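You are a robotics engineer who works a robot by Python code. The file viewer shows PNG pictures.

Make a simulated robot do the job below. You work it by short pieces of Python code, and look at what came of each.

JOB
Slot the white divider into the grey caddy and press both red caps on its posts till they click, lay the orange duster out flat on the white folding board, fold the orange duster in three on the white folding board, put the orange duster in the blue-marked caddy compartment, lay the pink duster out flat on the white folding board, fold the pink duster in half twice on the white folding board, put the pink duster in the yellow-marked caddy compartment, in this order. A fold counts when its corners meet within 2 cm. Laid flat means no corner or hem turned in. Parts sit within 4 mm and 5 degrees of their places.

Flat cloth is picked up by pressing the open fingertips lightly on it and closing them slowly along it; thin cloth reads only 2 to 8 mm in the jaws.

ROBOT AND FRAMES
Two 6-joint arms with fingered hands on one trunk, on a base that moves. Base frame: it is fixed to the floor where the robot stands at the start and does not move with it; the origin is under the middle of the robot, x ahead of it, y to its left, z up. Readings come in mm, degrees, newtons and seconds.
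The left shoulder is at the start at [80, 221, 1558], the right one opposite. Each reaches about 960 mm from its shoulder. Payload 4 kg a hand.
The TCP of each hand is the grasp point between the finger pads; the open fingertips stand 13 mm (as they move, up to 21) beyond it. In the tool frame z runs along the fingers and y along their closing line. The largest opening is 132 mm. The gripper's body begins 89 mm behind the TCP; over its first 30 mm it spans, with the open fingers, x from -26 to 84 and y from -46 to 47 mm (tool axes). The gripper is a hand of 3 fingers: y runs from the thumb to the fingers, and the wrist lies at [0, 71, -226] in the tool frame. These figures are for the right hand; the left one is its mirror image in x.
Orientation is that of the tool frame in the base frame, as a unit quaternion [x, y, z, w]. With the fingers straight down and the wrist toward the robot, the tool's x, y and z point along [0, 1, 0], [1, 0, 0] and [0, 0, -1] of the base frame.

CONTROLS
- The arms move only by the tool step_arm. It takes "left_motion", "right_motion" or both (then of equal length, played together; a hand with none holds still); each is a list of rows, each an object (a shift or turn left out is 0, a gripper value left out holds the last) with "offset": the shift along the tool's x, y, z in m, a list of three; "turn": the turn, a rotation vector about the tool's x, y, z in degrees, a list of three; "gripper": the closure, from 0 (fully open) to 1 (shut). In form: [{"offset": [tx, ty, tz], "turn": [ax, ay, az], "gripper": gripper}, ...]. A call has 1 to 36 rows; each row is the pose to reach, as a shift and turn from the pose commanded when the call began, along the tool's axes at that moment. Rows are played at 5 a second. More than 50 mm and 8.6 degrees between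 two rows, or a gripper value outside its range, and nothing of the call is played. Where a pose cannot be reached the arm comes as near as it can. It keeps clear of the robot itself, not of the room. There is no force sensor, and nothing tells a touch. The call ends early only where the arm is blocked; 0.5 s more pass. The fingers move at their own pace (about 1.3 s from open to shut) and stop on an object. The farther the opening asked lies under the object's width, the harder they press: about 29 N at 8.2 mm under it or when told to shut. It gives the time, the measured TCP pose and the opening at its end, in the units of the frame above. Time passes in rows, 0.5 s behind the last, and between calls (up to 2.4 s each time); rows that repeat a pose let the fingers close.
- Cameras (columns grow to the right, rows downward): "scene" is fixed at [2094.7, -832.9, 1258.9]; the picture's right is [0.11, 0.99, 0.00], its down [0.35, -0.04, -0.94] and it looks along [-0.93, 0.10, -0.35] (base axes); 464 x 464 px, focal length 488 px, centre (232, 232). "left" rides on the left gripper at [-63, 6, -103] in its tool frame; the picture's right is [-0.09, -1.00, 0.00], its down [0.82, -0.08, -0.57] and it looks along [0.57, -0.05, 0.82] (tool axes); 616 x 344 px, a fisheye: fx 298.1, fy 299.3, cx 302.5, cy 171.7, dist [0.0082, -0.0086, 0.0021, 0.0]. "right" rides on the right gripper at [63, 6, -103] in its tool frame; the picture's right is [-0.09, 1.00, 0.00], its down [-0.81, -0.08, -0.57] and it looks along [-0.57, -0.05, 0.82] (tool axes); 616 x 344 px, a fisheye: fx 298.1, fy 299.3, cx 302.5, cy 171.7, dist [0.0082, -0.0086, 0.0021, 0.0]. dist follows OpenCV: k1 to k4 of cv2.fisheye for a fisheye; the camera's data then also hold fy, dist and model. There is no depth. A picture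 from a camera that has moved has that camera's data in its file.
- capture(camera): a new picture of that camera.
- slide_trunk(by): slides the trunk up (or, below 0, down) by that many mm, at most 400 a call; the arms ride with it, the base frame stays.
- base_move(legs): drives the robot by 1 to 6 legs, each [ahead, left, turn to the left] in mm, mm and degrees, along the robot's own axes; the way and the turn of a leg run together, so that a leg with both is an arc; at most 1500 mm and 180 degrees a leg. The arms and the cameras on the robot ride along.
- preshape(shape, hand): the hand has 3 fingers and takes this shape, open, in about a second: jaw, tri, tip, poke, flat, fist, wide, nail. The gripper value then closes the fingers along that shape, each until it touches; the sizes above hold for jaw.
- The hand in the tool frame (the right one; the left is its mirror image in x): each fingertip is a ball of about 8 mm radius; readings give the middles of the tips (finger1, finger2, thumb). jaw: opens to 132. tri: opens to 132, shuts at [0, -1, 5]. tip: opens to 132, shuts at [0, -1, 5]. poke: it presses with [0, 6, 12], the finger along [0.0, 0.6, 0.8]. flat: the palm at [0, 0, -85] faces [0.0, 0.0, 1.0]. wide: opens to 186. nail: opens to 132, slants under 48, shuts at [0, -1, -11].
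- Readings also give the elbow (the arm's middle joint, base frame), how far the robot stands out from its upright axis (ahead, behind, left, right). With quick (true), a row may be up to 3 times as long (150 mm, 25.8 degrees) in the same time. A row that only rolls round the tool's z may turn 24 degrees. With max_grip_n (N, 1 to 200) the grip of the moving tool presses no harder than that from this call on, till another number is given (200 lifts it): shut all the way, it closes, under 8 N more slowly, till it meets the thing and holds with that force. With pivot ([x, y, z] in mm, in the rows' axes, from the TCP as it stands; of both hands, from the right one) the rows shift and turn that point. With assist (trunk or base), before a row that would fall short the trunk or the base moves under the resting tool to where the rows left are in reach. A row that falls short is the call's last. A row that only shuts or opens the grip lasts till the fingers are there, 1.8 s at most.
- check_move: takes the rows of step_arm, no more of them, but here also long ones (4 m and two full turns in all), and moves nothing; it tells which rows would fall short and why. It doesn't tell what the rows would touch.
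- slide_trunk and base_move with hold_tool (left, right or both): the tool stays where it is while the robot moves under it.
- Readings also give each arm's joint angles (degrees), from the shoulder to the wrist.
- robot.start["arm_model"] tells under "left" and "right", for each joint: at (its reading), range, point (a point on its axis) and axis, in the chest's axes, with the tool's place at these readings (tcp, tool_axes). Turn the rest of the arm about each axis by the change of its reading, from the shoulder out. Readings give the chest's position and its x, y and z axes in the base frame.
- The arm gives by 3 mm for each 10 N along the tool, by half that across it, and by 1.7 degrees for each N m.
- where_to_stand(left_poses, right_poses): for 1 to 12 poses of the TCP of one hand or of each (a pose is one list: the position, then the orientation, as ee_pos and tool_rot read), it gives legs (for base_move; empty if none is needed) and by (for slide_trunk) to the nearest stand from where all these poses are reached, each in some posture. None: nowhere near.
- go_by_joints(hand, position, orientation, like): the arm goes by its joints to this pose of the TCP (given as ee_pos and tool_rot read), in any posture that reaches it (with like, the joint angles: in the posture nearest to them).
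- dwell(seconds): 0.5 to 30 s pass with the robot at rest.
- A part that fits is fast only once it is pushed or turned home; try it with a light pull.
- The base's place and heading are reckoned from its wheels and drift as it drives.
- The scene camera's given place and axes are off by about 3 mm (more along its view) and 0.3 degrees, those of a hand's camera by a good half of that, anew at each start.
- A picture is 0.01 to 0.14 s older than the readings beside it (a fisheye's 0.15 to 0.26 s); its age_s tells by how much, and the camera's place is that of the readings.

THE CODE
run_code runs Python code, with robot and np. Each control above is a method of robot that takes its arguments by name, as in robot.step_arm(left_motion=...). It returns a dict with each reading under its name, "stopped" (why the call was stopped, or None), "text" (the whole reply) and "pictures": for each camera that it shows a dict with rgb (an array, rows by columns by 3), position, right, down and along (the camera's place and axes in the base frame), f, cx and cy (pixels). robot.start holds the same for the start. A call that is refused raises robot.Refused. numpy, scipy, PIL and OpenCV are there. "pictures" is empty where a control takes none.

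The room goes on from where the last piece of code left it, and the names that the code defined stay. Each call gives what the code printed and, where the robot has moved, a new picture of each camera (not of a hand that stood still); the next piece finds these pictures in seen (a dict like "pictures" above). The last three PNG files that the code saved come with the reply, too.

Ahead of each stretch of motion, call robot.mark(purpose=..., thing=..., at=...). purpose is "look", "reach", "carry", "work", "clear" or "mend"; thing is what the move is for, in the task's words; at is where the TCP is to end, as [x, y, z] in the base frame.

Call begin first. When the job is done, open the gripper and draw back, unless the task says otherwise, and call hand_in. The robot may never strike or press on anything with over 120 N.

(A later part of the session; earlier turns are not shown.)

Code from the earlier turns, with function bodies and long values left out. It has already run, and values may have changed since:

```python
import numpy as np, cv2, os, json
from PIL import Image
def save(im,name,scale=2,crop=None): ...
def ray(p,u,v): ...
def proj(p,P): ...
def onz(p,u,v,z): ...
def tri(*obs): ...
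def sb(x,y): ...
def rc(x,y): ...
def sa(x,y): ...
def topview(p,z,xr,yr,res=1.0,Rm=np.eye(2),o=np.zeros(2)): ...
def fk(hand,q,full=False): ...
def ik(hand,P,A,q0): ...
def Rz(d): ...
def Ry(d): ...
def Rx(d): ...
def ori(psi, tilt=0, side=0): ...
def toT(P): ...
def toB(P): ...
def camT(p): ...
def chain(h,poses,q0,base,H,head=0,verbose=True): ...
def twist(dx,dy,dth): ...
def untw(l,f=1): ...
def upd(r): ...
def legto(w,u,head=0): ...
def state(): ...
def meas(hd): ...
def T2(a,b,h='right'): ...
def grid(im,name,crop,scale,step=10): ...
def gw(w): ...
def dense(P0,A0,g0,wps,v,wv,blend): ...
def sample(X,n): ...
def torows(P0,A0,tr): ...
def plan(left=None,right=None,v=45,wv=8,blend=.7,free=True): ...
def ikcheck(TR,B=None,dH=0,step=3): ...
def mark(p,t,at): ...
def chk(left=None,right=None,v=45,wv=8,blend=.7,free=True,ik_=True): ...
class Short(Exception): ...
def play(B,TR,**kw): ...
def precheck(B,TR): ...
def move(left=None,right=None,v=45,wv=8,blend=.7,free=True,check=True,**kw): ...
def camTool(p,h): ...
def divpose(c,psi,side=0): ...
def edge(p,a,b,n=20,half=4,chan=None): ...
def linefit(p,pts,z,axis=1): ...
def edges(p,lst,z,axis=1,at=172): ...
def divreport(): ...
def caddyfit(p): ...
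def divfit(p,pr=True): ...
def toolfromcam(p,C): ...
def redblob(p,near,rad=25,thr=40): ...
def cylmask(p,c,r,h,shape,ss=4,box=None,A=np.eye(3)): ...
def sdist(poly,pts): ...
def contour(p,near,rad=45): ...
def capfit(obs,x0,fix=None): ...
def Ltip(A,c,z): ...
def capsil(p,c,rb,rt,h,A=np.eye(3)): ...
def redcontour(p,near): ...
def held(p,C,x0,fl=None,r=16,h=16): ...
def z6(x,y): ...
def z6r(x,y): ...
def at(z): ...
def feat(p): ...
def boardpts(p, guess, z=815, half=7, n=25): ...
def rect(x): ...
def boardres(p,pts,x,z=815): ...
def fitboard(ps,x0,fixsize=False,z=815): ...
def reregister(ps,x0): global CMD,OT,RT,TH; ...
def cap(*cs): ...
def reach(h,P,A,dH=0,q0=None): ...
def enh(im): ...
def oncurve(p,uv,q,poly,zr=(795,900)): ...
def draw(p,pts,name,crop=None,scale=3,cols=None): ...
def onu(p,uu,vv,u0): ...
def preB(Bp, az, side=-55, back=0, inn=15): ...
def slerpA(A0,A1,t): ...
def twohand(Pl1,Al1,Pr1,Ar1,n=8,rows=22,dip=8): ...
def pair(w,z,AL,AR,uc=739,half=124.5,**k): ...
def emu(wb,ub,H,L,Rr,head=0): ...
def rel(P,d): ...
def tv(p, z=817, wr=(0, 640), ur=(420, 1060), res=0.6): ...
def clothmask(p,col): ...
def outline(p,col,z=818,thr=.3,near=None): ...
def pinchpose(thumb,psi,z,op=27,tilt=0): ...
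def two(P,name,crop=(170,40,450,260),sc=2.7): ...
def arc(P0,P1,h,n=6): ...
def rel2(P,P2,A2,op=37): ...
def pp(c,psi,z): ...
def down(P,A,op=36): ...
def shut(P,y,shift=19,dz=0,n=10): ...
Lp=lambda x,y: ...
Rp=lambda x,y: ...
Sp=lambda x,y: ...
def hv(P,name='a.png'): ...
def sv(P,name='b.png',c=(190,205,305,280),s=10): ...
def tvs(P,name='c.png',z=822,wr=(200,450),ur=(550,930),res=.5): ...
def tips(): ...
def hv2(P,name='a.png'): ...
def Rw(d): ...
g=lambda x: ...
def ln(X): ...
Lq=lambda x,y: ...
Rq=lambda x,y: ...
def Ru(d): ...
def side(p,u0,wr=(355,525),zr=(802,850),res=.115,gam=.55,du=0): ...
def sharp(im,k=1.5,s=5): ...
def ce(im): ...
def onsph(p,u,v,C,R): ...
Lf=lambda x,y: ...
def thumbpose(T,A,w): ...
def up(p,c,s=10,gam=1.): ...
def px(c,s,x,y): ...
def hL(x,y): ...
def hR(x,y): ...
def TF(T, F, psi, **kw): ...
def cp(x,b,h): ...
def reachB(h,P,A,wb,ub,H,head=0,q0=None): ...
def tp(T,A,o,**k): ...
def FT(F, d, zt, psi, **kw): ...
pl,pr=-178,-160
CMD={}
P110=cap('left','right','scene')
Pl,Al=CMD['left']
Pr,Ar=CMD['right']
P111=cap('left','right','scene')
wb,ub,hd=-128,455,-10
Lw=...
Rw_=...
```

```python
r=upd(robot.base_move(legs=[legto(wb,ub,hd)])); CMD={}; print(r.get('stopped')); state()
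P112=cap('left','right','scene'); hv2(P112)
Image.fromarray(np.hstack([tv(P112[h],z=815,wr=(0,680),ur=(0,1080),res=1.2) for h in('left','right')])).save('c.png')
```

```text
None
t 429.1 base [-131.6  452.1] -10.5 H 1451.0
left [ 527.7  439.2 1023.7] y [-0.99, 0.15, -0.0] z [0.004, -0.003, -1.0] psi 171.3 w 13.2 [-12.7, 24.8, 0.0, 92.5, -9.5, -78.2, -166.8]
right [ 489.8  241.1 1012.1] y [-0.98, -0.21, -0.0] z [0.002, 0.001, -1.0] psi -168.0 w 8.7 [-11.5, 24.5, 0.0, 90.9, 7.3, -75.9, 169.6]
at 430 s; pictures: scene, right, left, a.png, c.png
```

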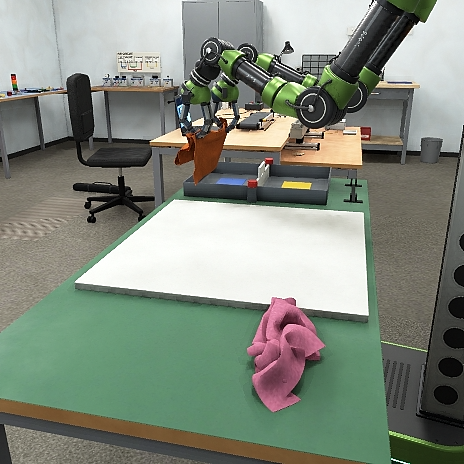

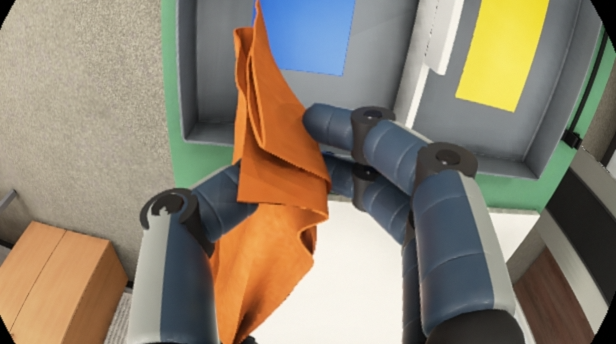

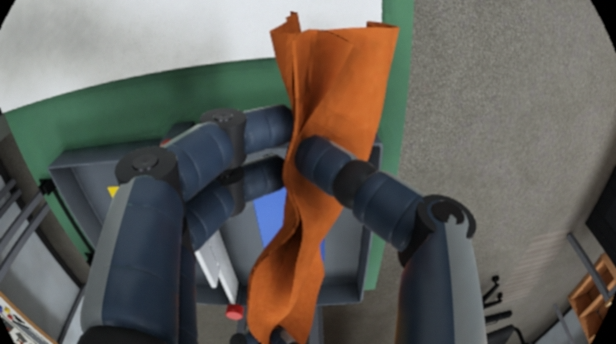

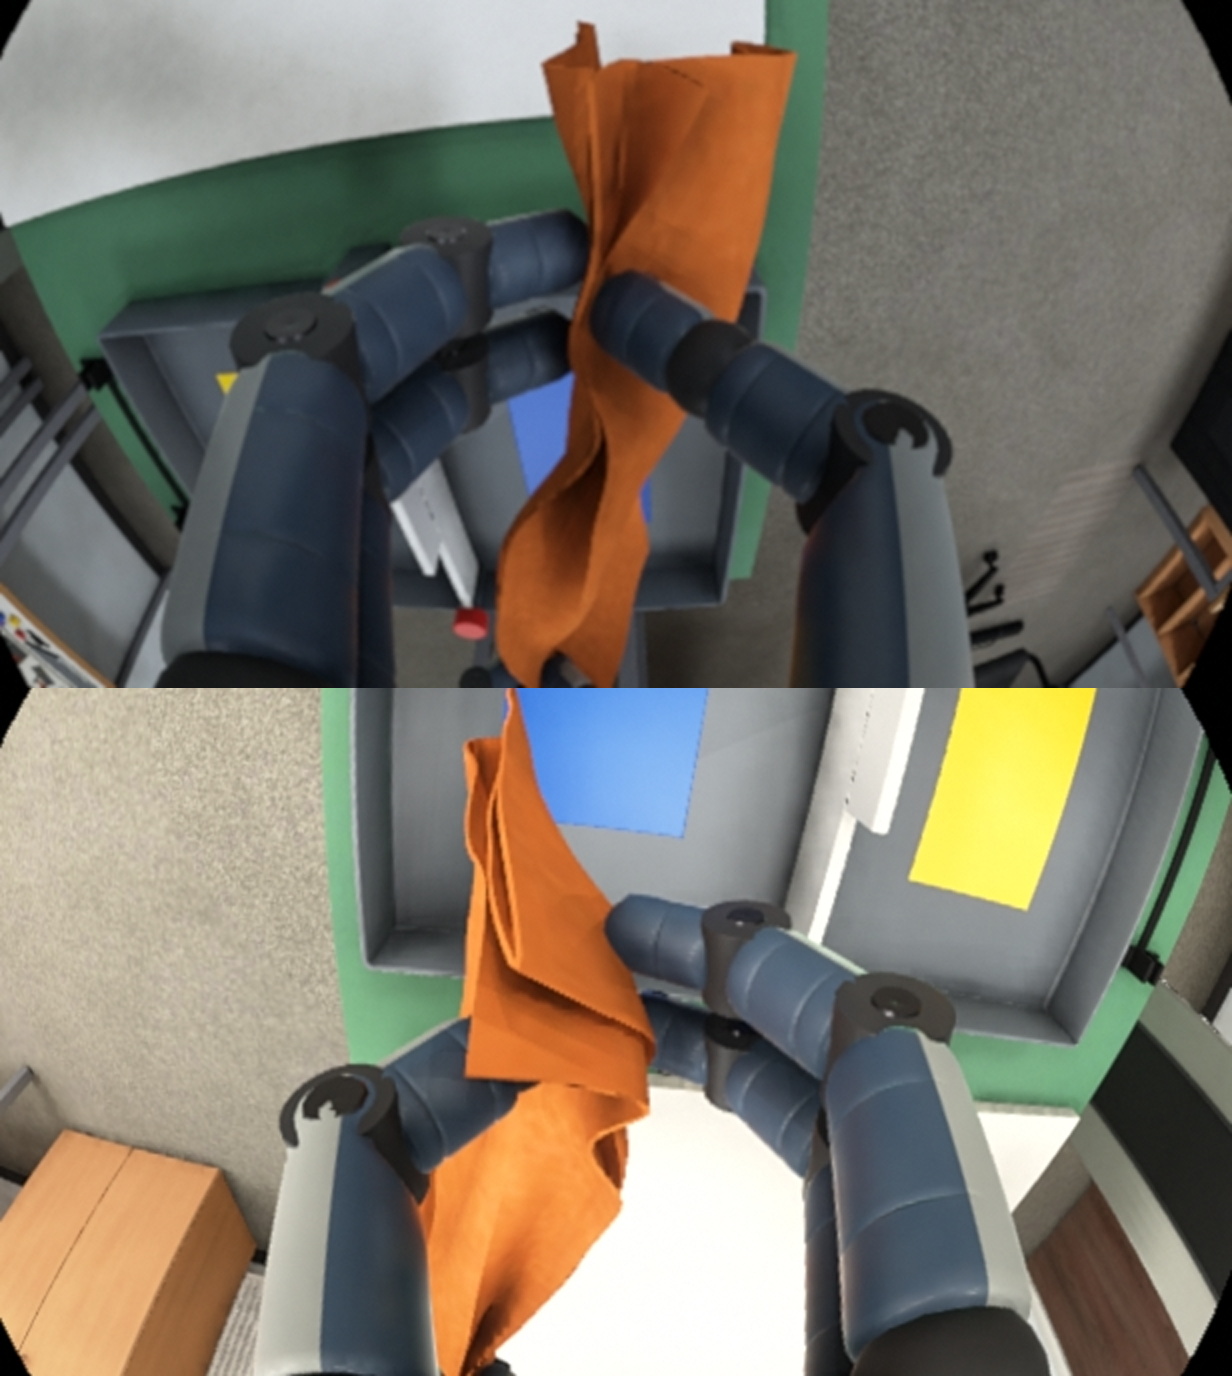

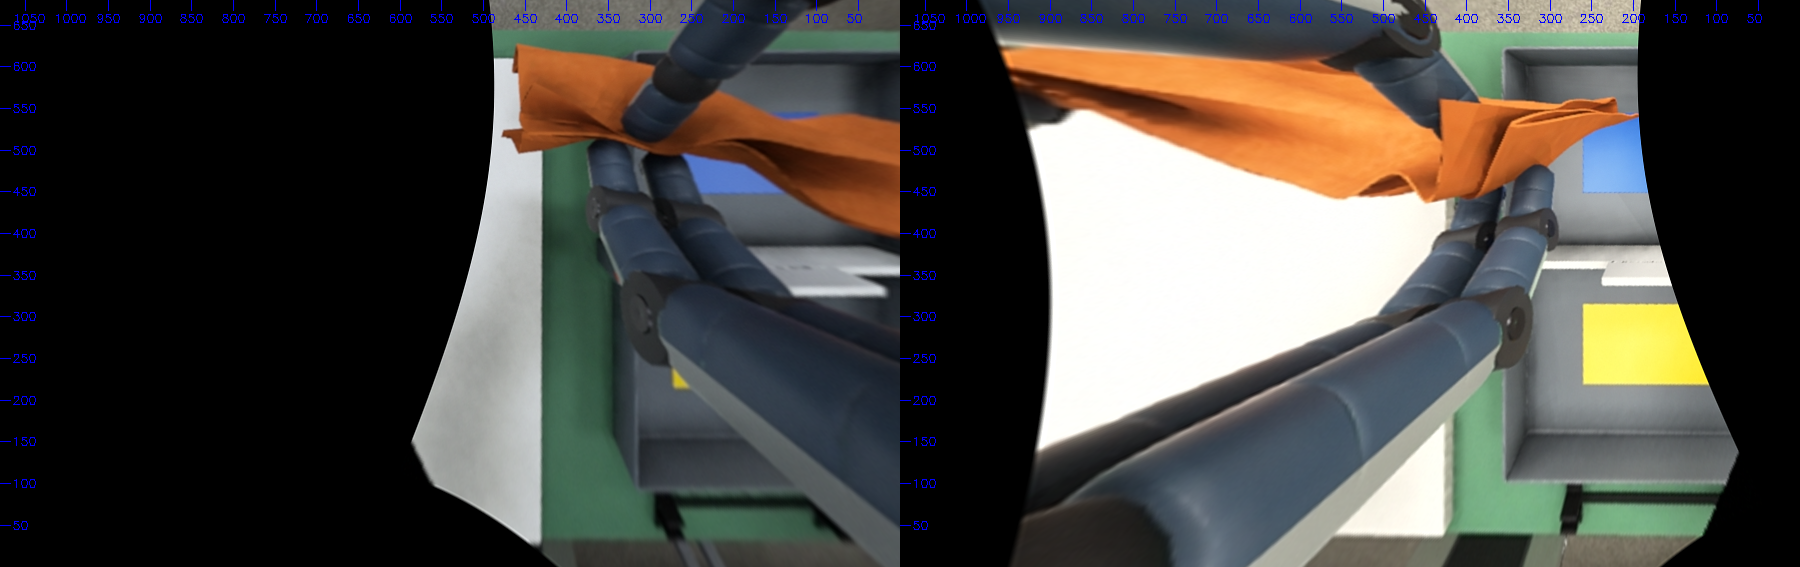

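```python
def q2(h,x,y): return ((x+.5)/2-.5,((y-(688 if h=='right' else 0))+.5)/2-.5)
for h,x,y,nm in[('left',764,289,'far-left'),('left',724,603,'far-right'),('left',102,337,'near-left'),('right',367,966,'far-left'),('right',1079,1044,'near-left')]:
    print(h,nm,onz(P112[h],*q2(h,x,y),850).round(1))
print(tri((P112['left'],*q2('left',764,289)),(P112['right'],*q2('right',367,966))),tri((P112['left'],*q2('left',102,337)),(P112['right'],*q2('right',1079,1044))))
Image.fromarray(np.hstack([g(tv(P112[h],z=850,wr=(100,660),ur=(-30,400),res=.55)) for h in('left','right')])).save('c.png')
print(fitboard([P112['left'],P112['right']],[320,735,0,583,604.5],True))
```

```text
left far-left [608.2 338.9 850. ]
left far-right [611.2  13.  850. ]
left near-left [149.3 336.5 850. ]
right far-left [606.9 335.  850. ]
right near-left [147.  332.6 850. ]
(array([608.8, 337.1, 846.6]), [0.4, 0.4]) (array([143.6, 334.2, 846.7]), [0.6, 0.6])
(array([330.6, 733. ,  -0.1, 583. , 604.5]), np.float64(0.12265049106655851), [[20, 0, 0, 0], [7, 0, 0, 5]])
at 430 s; pictures: c.png
```

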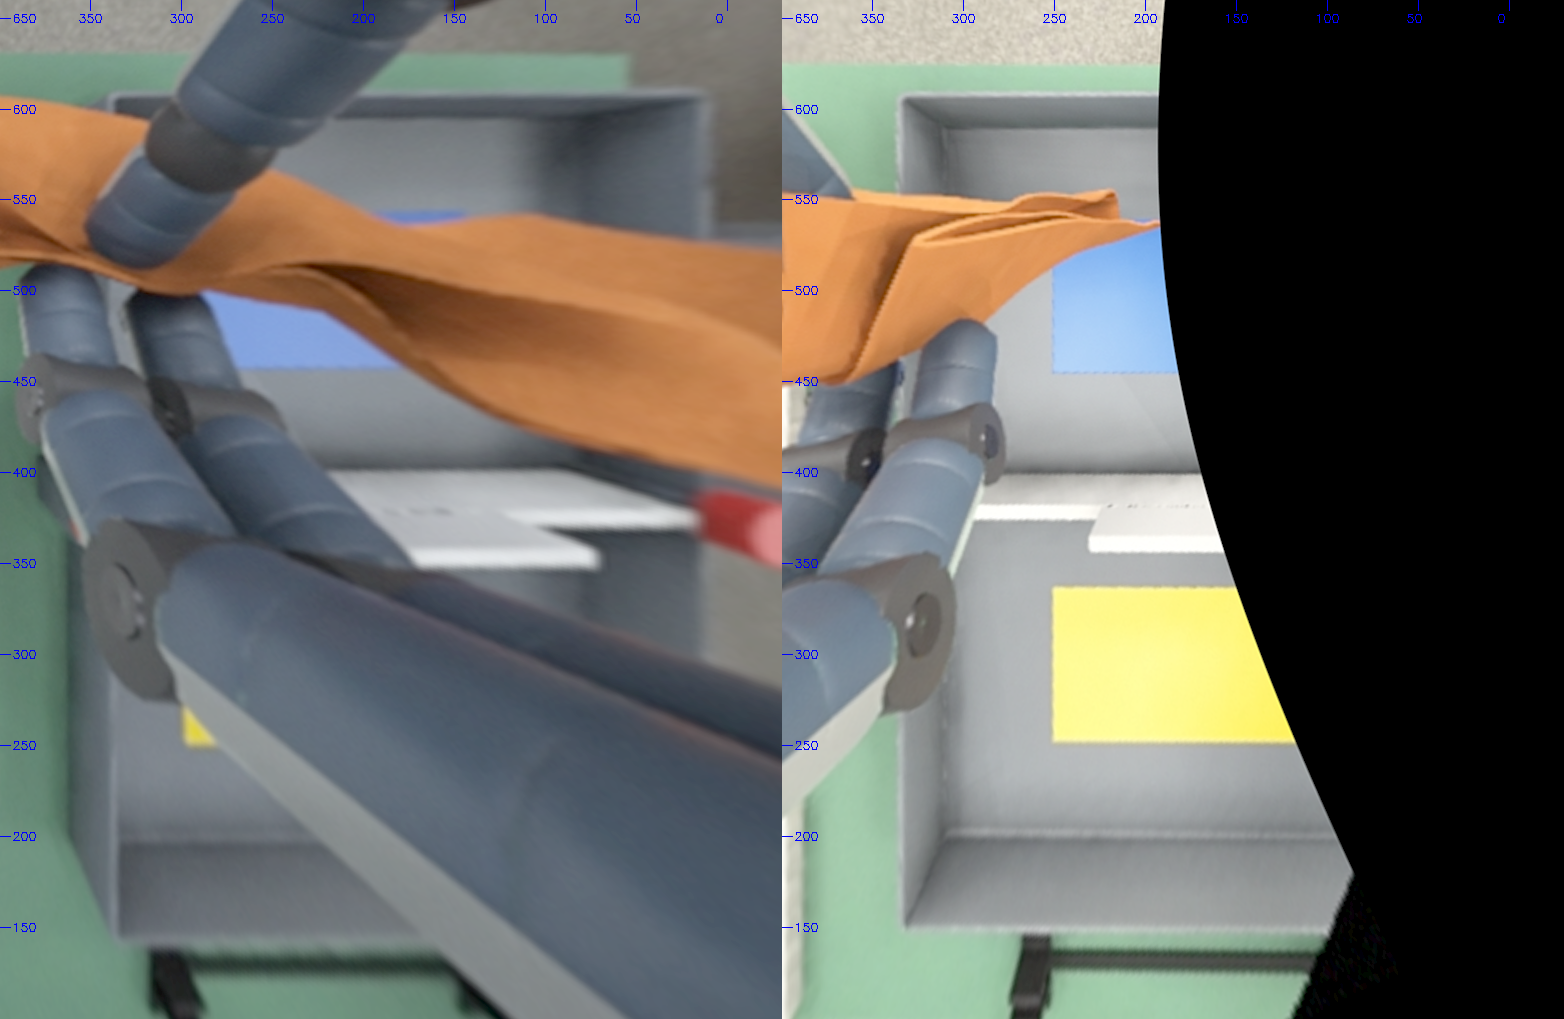

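```python
AL0=ori(-179); AR0=ori(-160)
L1,R1=[],[]
Lw=[dict(p=[590,335,1018],A=Rw(-6)@ori(-183),v=36),dict(p=[630,274,1008],A=Rw(-12)@AL0,v=30),dict(p=[632,274,970],v=18),dict(p=[570,274,950],A=Rw(-10)@AL0,v=20)]
Rw_=[dict(p=[573,135,1002],A=Rw(-6)@ori(-163),v=36),dict(p=[628,73.5,989],A=Rw(-12)@AR0,v=30),dict(p=[630,73.5,950],v=18),dict(p=[574,73.5,931],A=Rw(-10)@AR0,v=20)]
for a,b,n in zip(Lw,Rw_,(3.5,2.6,2.4,3.4)): a['n']=b['n']=n; a['v']=b['v']=99
move(left=Lw,right=Rw_,blend=.6)
P113=cap('left','right','scene'); hv2(P113)
sv(P113,'b.png',c=(165,110,285,210),s=9)
```

```text
left at [569.8 273.2 949.5] err [-0.2 -0.8 -0.5] rot [ 0.   0.4 -0.2] w 12.4 H 1451.2 t 434.6
  right at [574.8  72.  930.6] err [ 0.8 -1.5 -0.4] rot [-0.2 -0.   0.2] w 8.6 H 1451.2 t 434.6
at 435 s; pictures: scene, right, left, a.png, b.png
```

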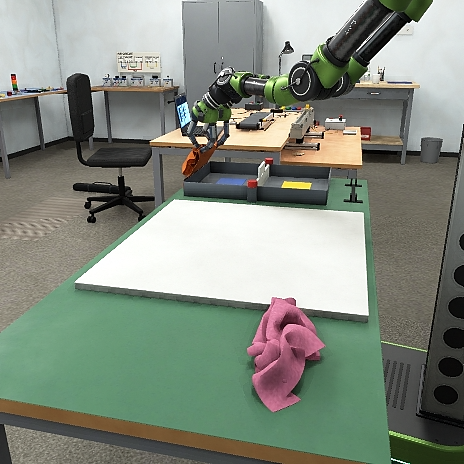

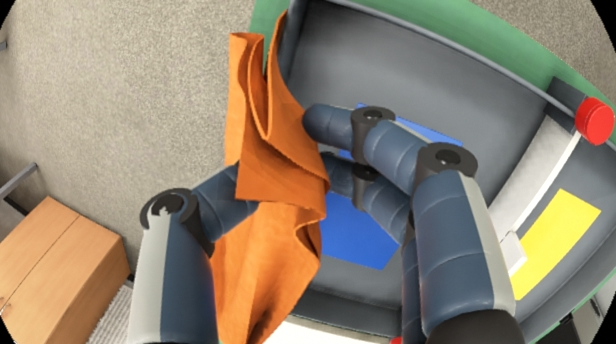

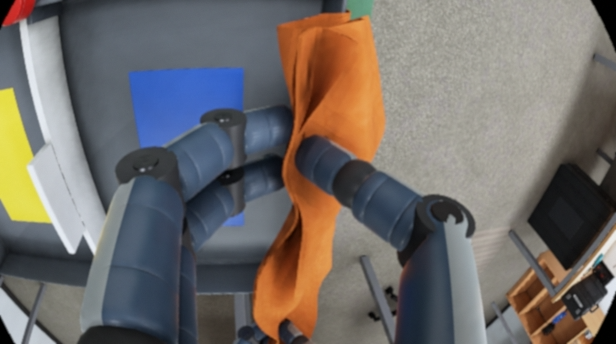

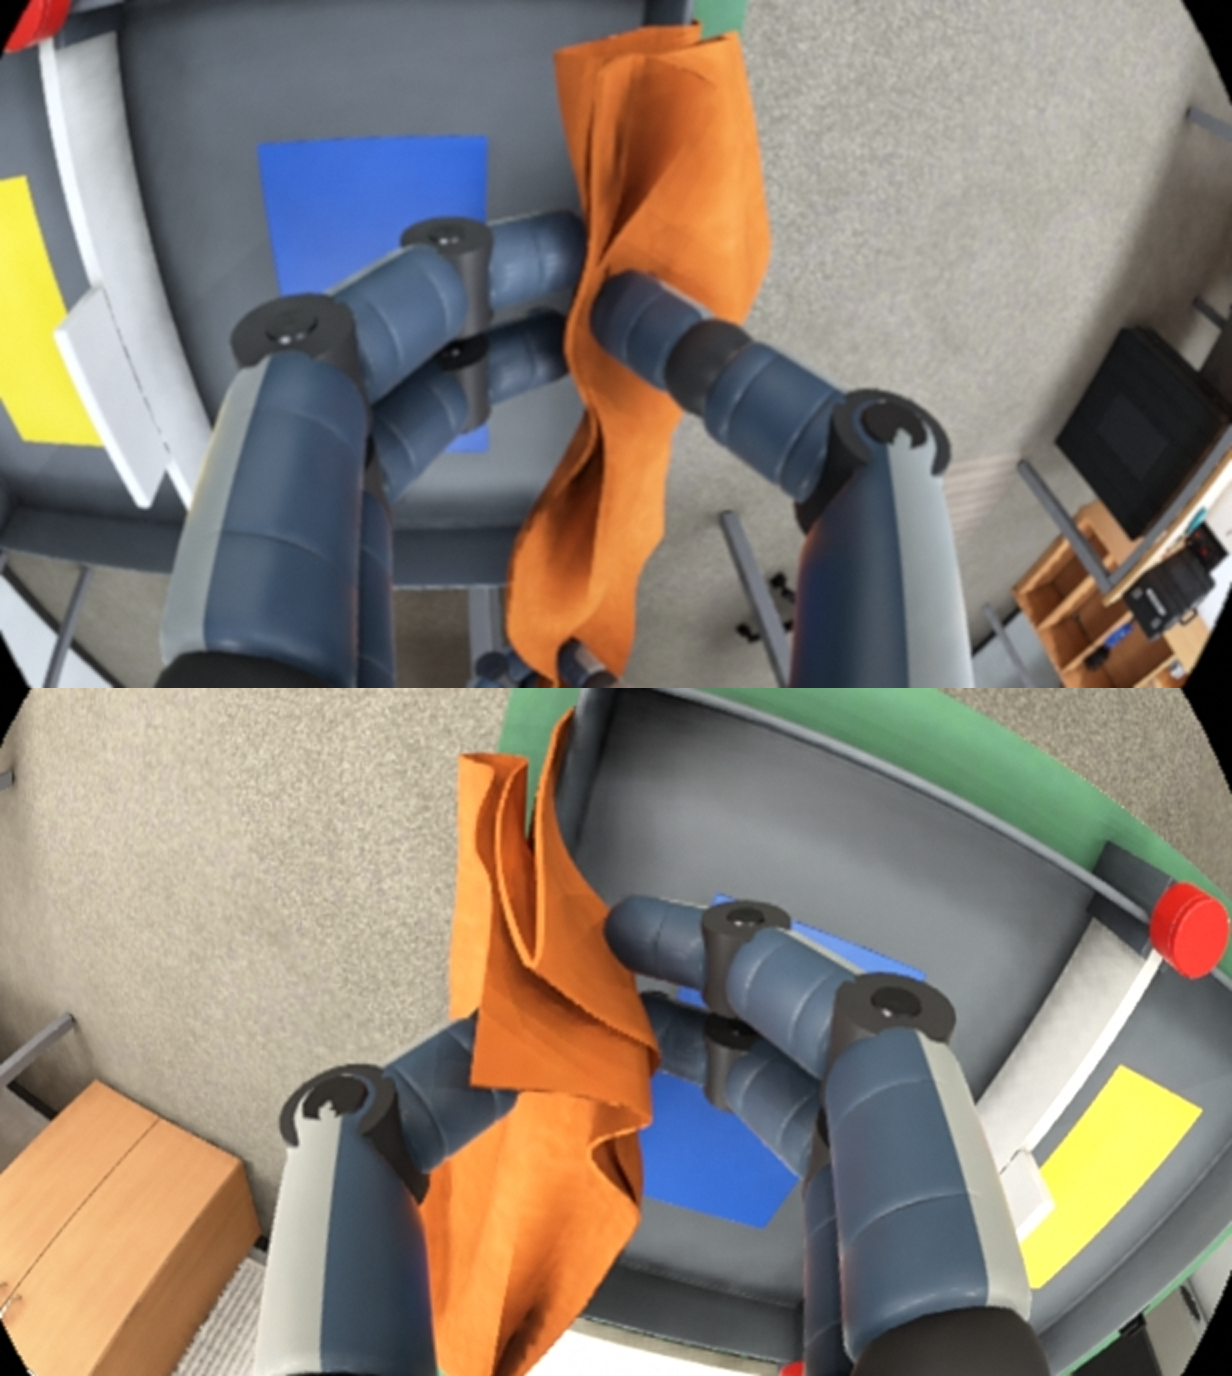

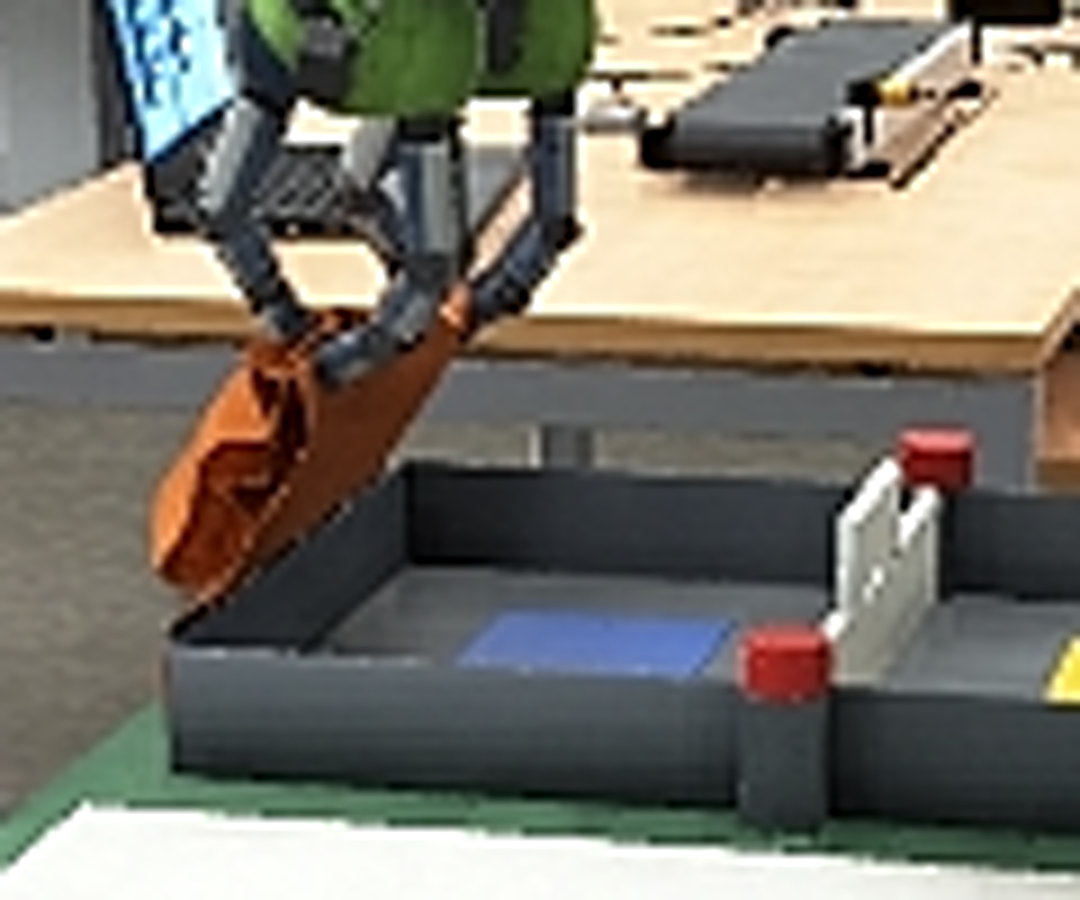

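```python
Lw=[dict(p=[505,274,890],A=Rw(-5)@AL0,n=4.5),dict(p=[468,274,850],A=Rw(-2)@AL0,n=3.5),dict(p=[448,274,827],A=AL0,n=3)]
Rw_=[dict(p=[522,74,880],A=Rw(-5)@ori(-162),n=4.5),dict(p=[491,74.5,846],A=Rw(-2)@ori(-164),n=3.5),dict(p=[472,74.5,827],A=ori(-166),n=3)]
move(left=Lw,right=Rw_,blend=.5,free=False)
P114=cap('left','right','scene'); hv2(P114)
sv(P114,'b.png',c=(170,130,290,215),s=9)
tvs(P114,'c.png',z=808,wr=(360,630),ur=(-10,360),res=.42)
```

```text
left at [446.7 273.6 827. ] err [-1.3 -0.4  0. ] rot [ 0.3  0.2 -0.1] w 12.1 H 1450.7 t 437.8
  right at [473.3  73.5 827.6] err [ 1.3 -1.   0.6] rot [-0.1  0.1  0.2] w 8.6 H 1450.7 t 437.8
at 438 s; pictures: scene, right, left, a.png, b.png, c.png
```

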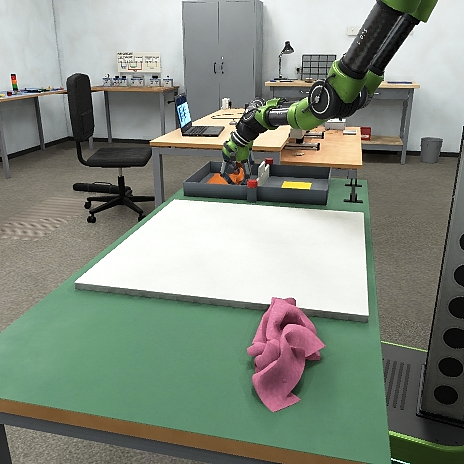

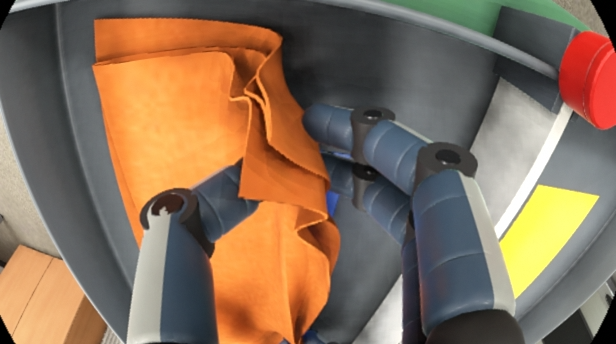

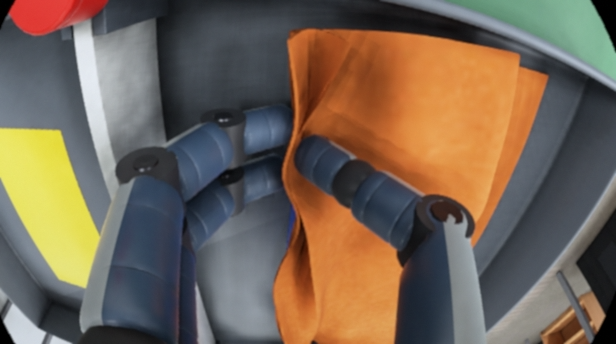

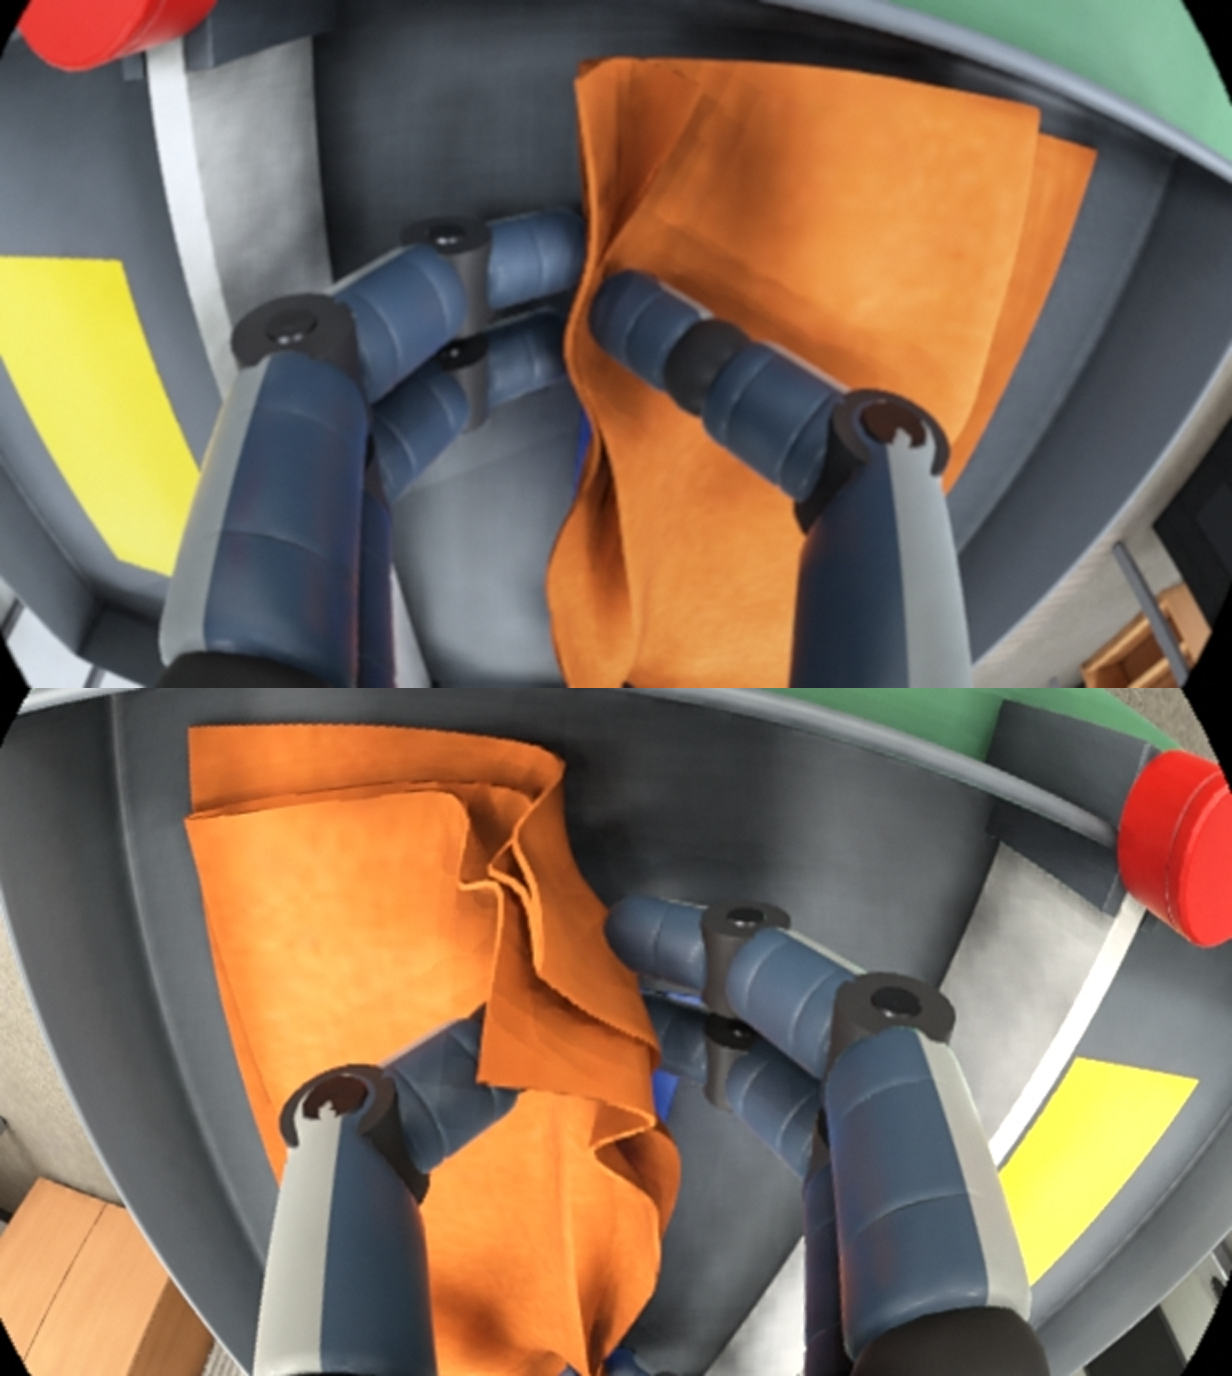

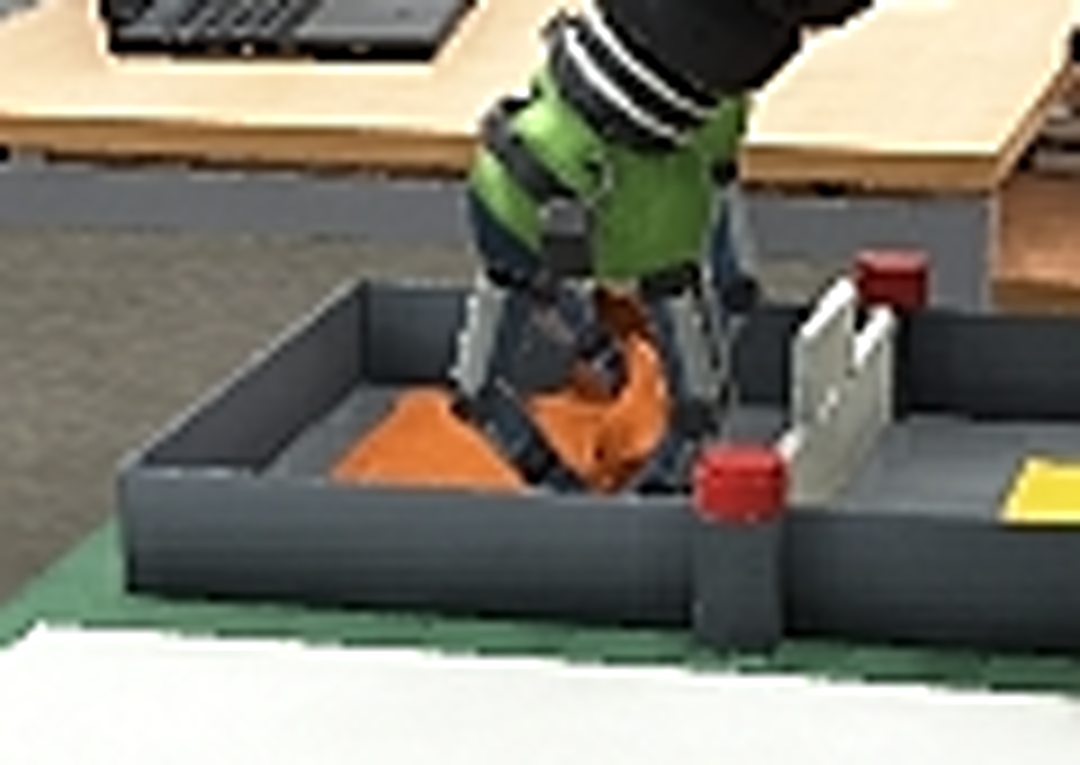

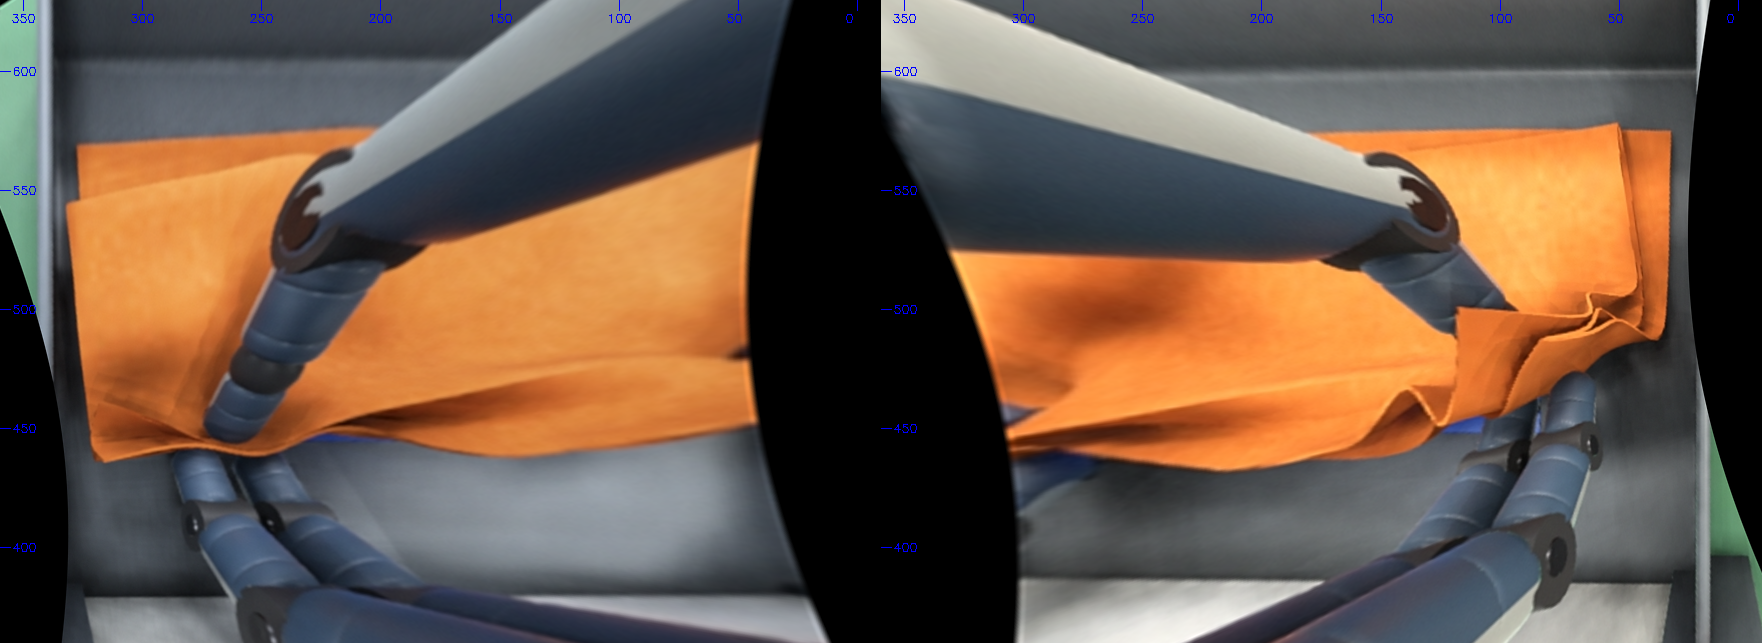

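```python
mark('clear','orange duster in the blue compartment',[450,274,880])
Lw=[dict(p=[449,274,825],g=gw(10),n=2),dict(p=[449,274,825],g=gw(24),n=3),dict(n=2),dict(p=[455,274,850],n=2.5),dict(p=[470,278,885],n=2.5)]
Rw_=[dict(p=[471,74.5,826],g=gw(10),n=2),dict(p=[463,73,827],g=gw(26),n=3),dict(p=[450,73,831],n=2),dict(p=[445,73,856],n=2.5),dict(p=[462,72,885],n=2.5)]
move(left=Lw,right=Rw_,blend=.3,free=False)
P115=cap('left','right','scene'); hv2(P115)
sv(P115,'b.png',c=(170,130,290,215),s=9)
tvs(P115,'c.png',z=808,wr=(360,630),ur=(-10,360),res=.42)
```

```text
left at [469.5 277.6 884.9] err [-0.5 -0.4 -0.1] rot [ 0.3  0.2 -0.1] w 24.0 H 1450.7 t 441.2
  right at [463.5  70.2 884.8] err [ 1.5 -1.8 -0.2] rot [-0.1  0.1  0.2] w 25.1 H 1450.7 t 441.2
at 441 s; pictures: scene, right, left, a.png, b.png, c.png
```

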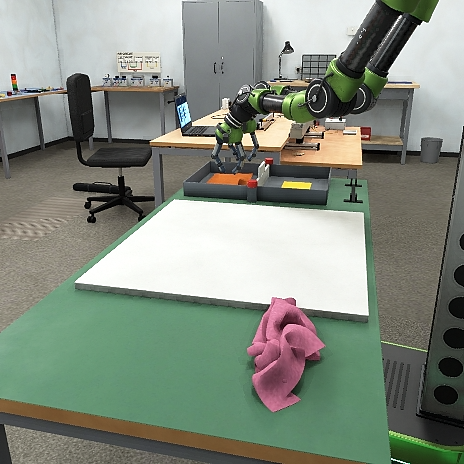

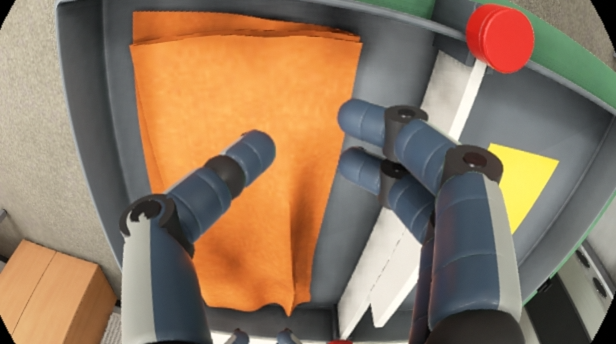

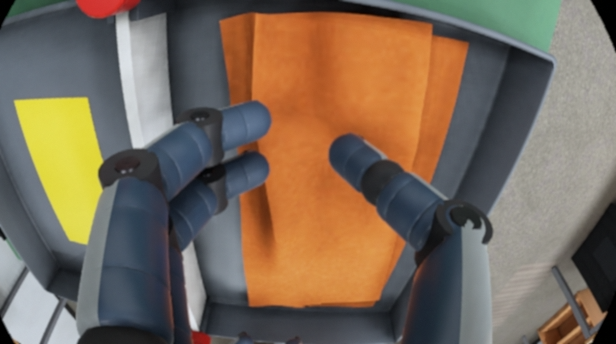

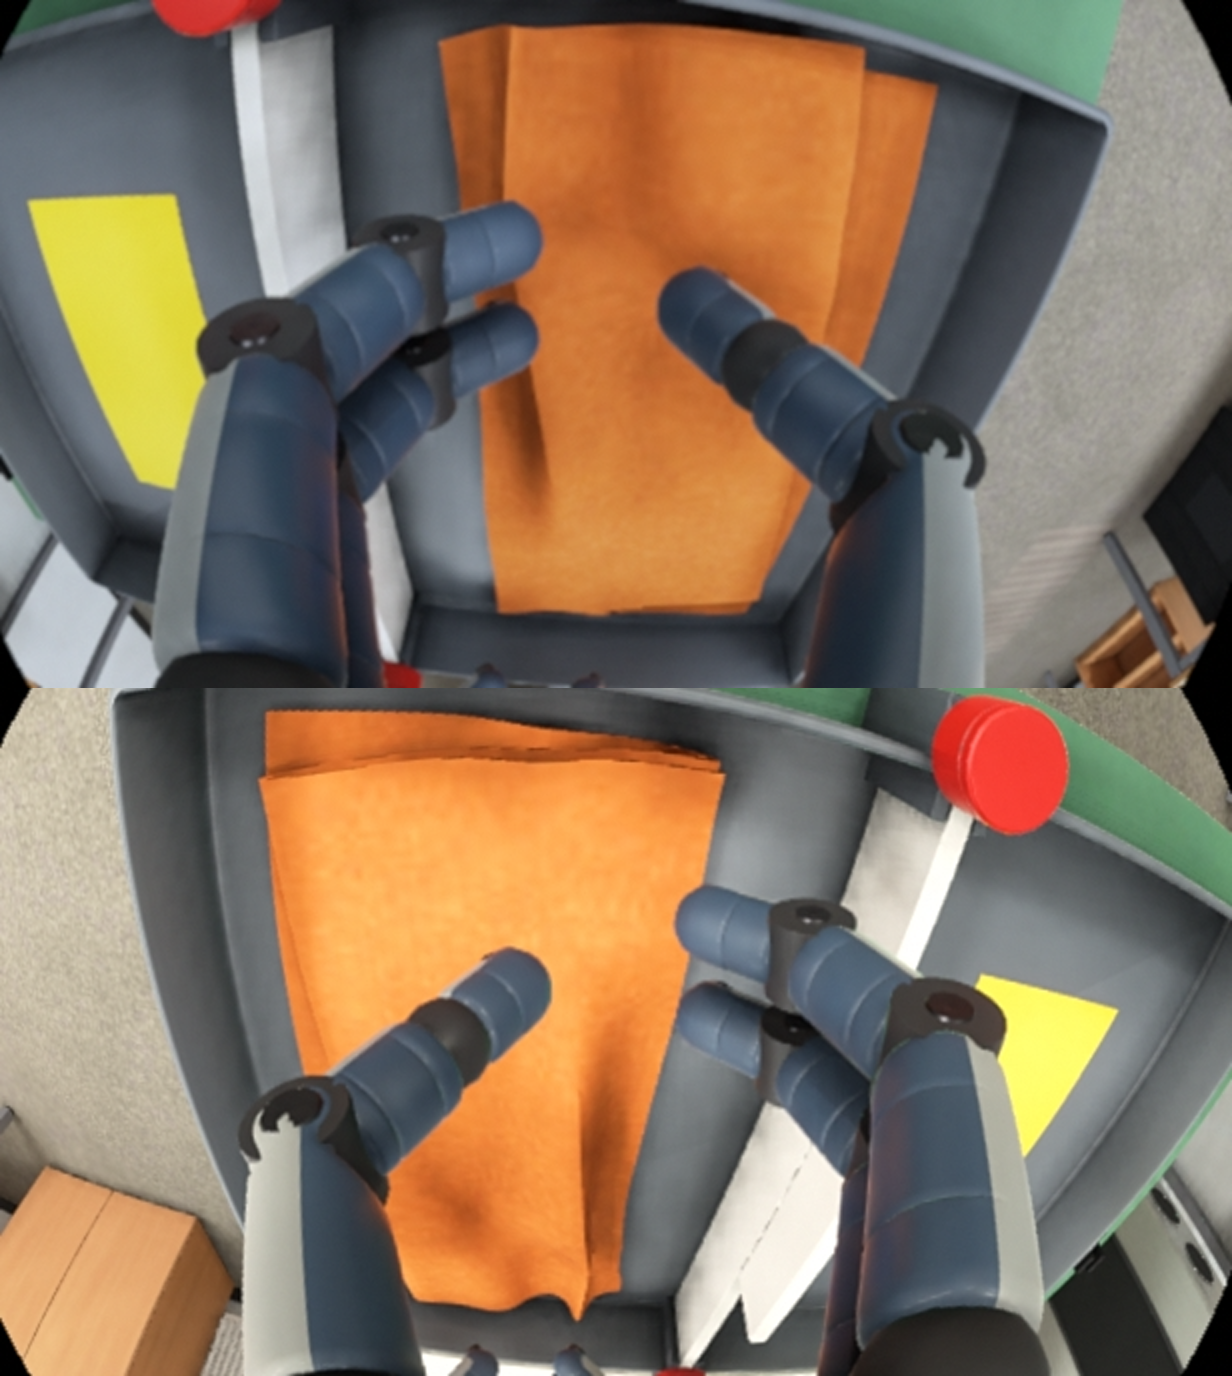

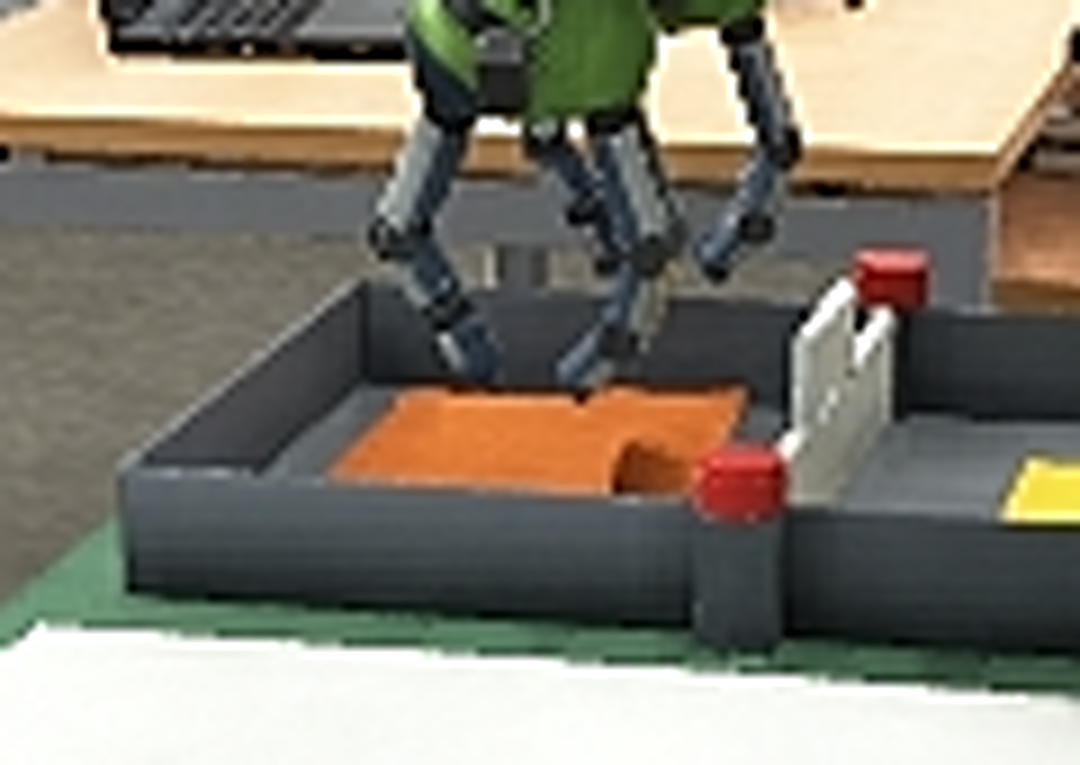

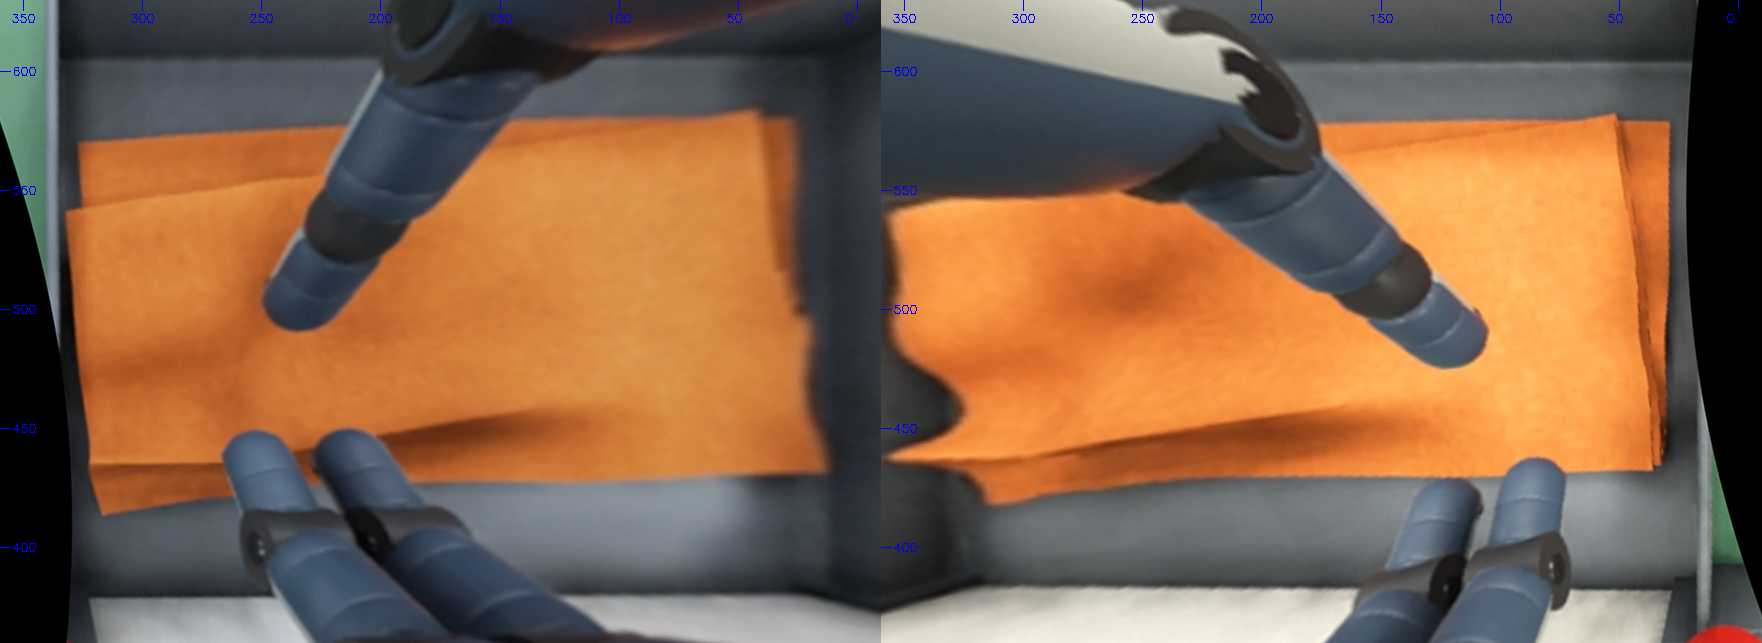

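```python
Image.fromarray(np.vstack([side(P115['right'],323,wr=(390,620),zr=(795,855),res=.18,gam=.9),side(P114['left'],322,wr=(390,620),zr=(795,855),res=.18,gam=.9)])).save('b.png')
Image.fromarray(np.vstack([up(P115['left'],(200,0,500,90),4.5,.8),up(P114['left'],(260,0,560,90),4.5,.8),up(P113['left'],(240,0,440,60),6.75,.8)])).save('a.png')
```

```text
at 441 s; pictures: b.png, a.png
```

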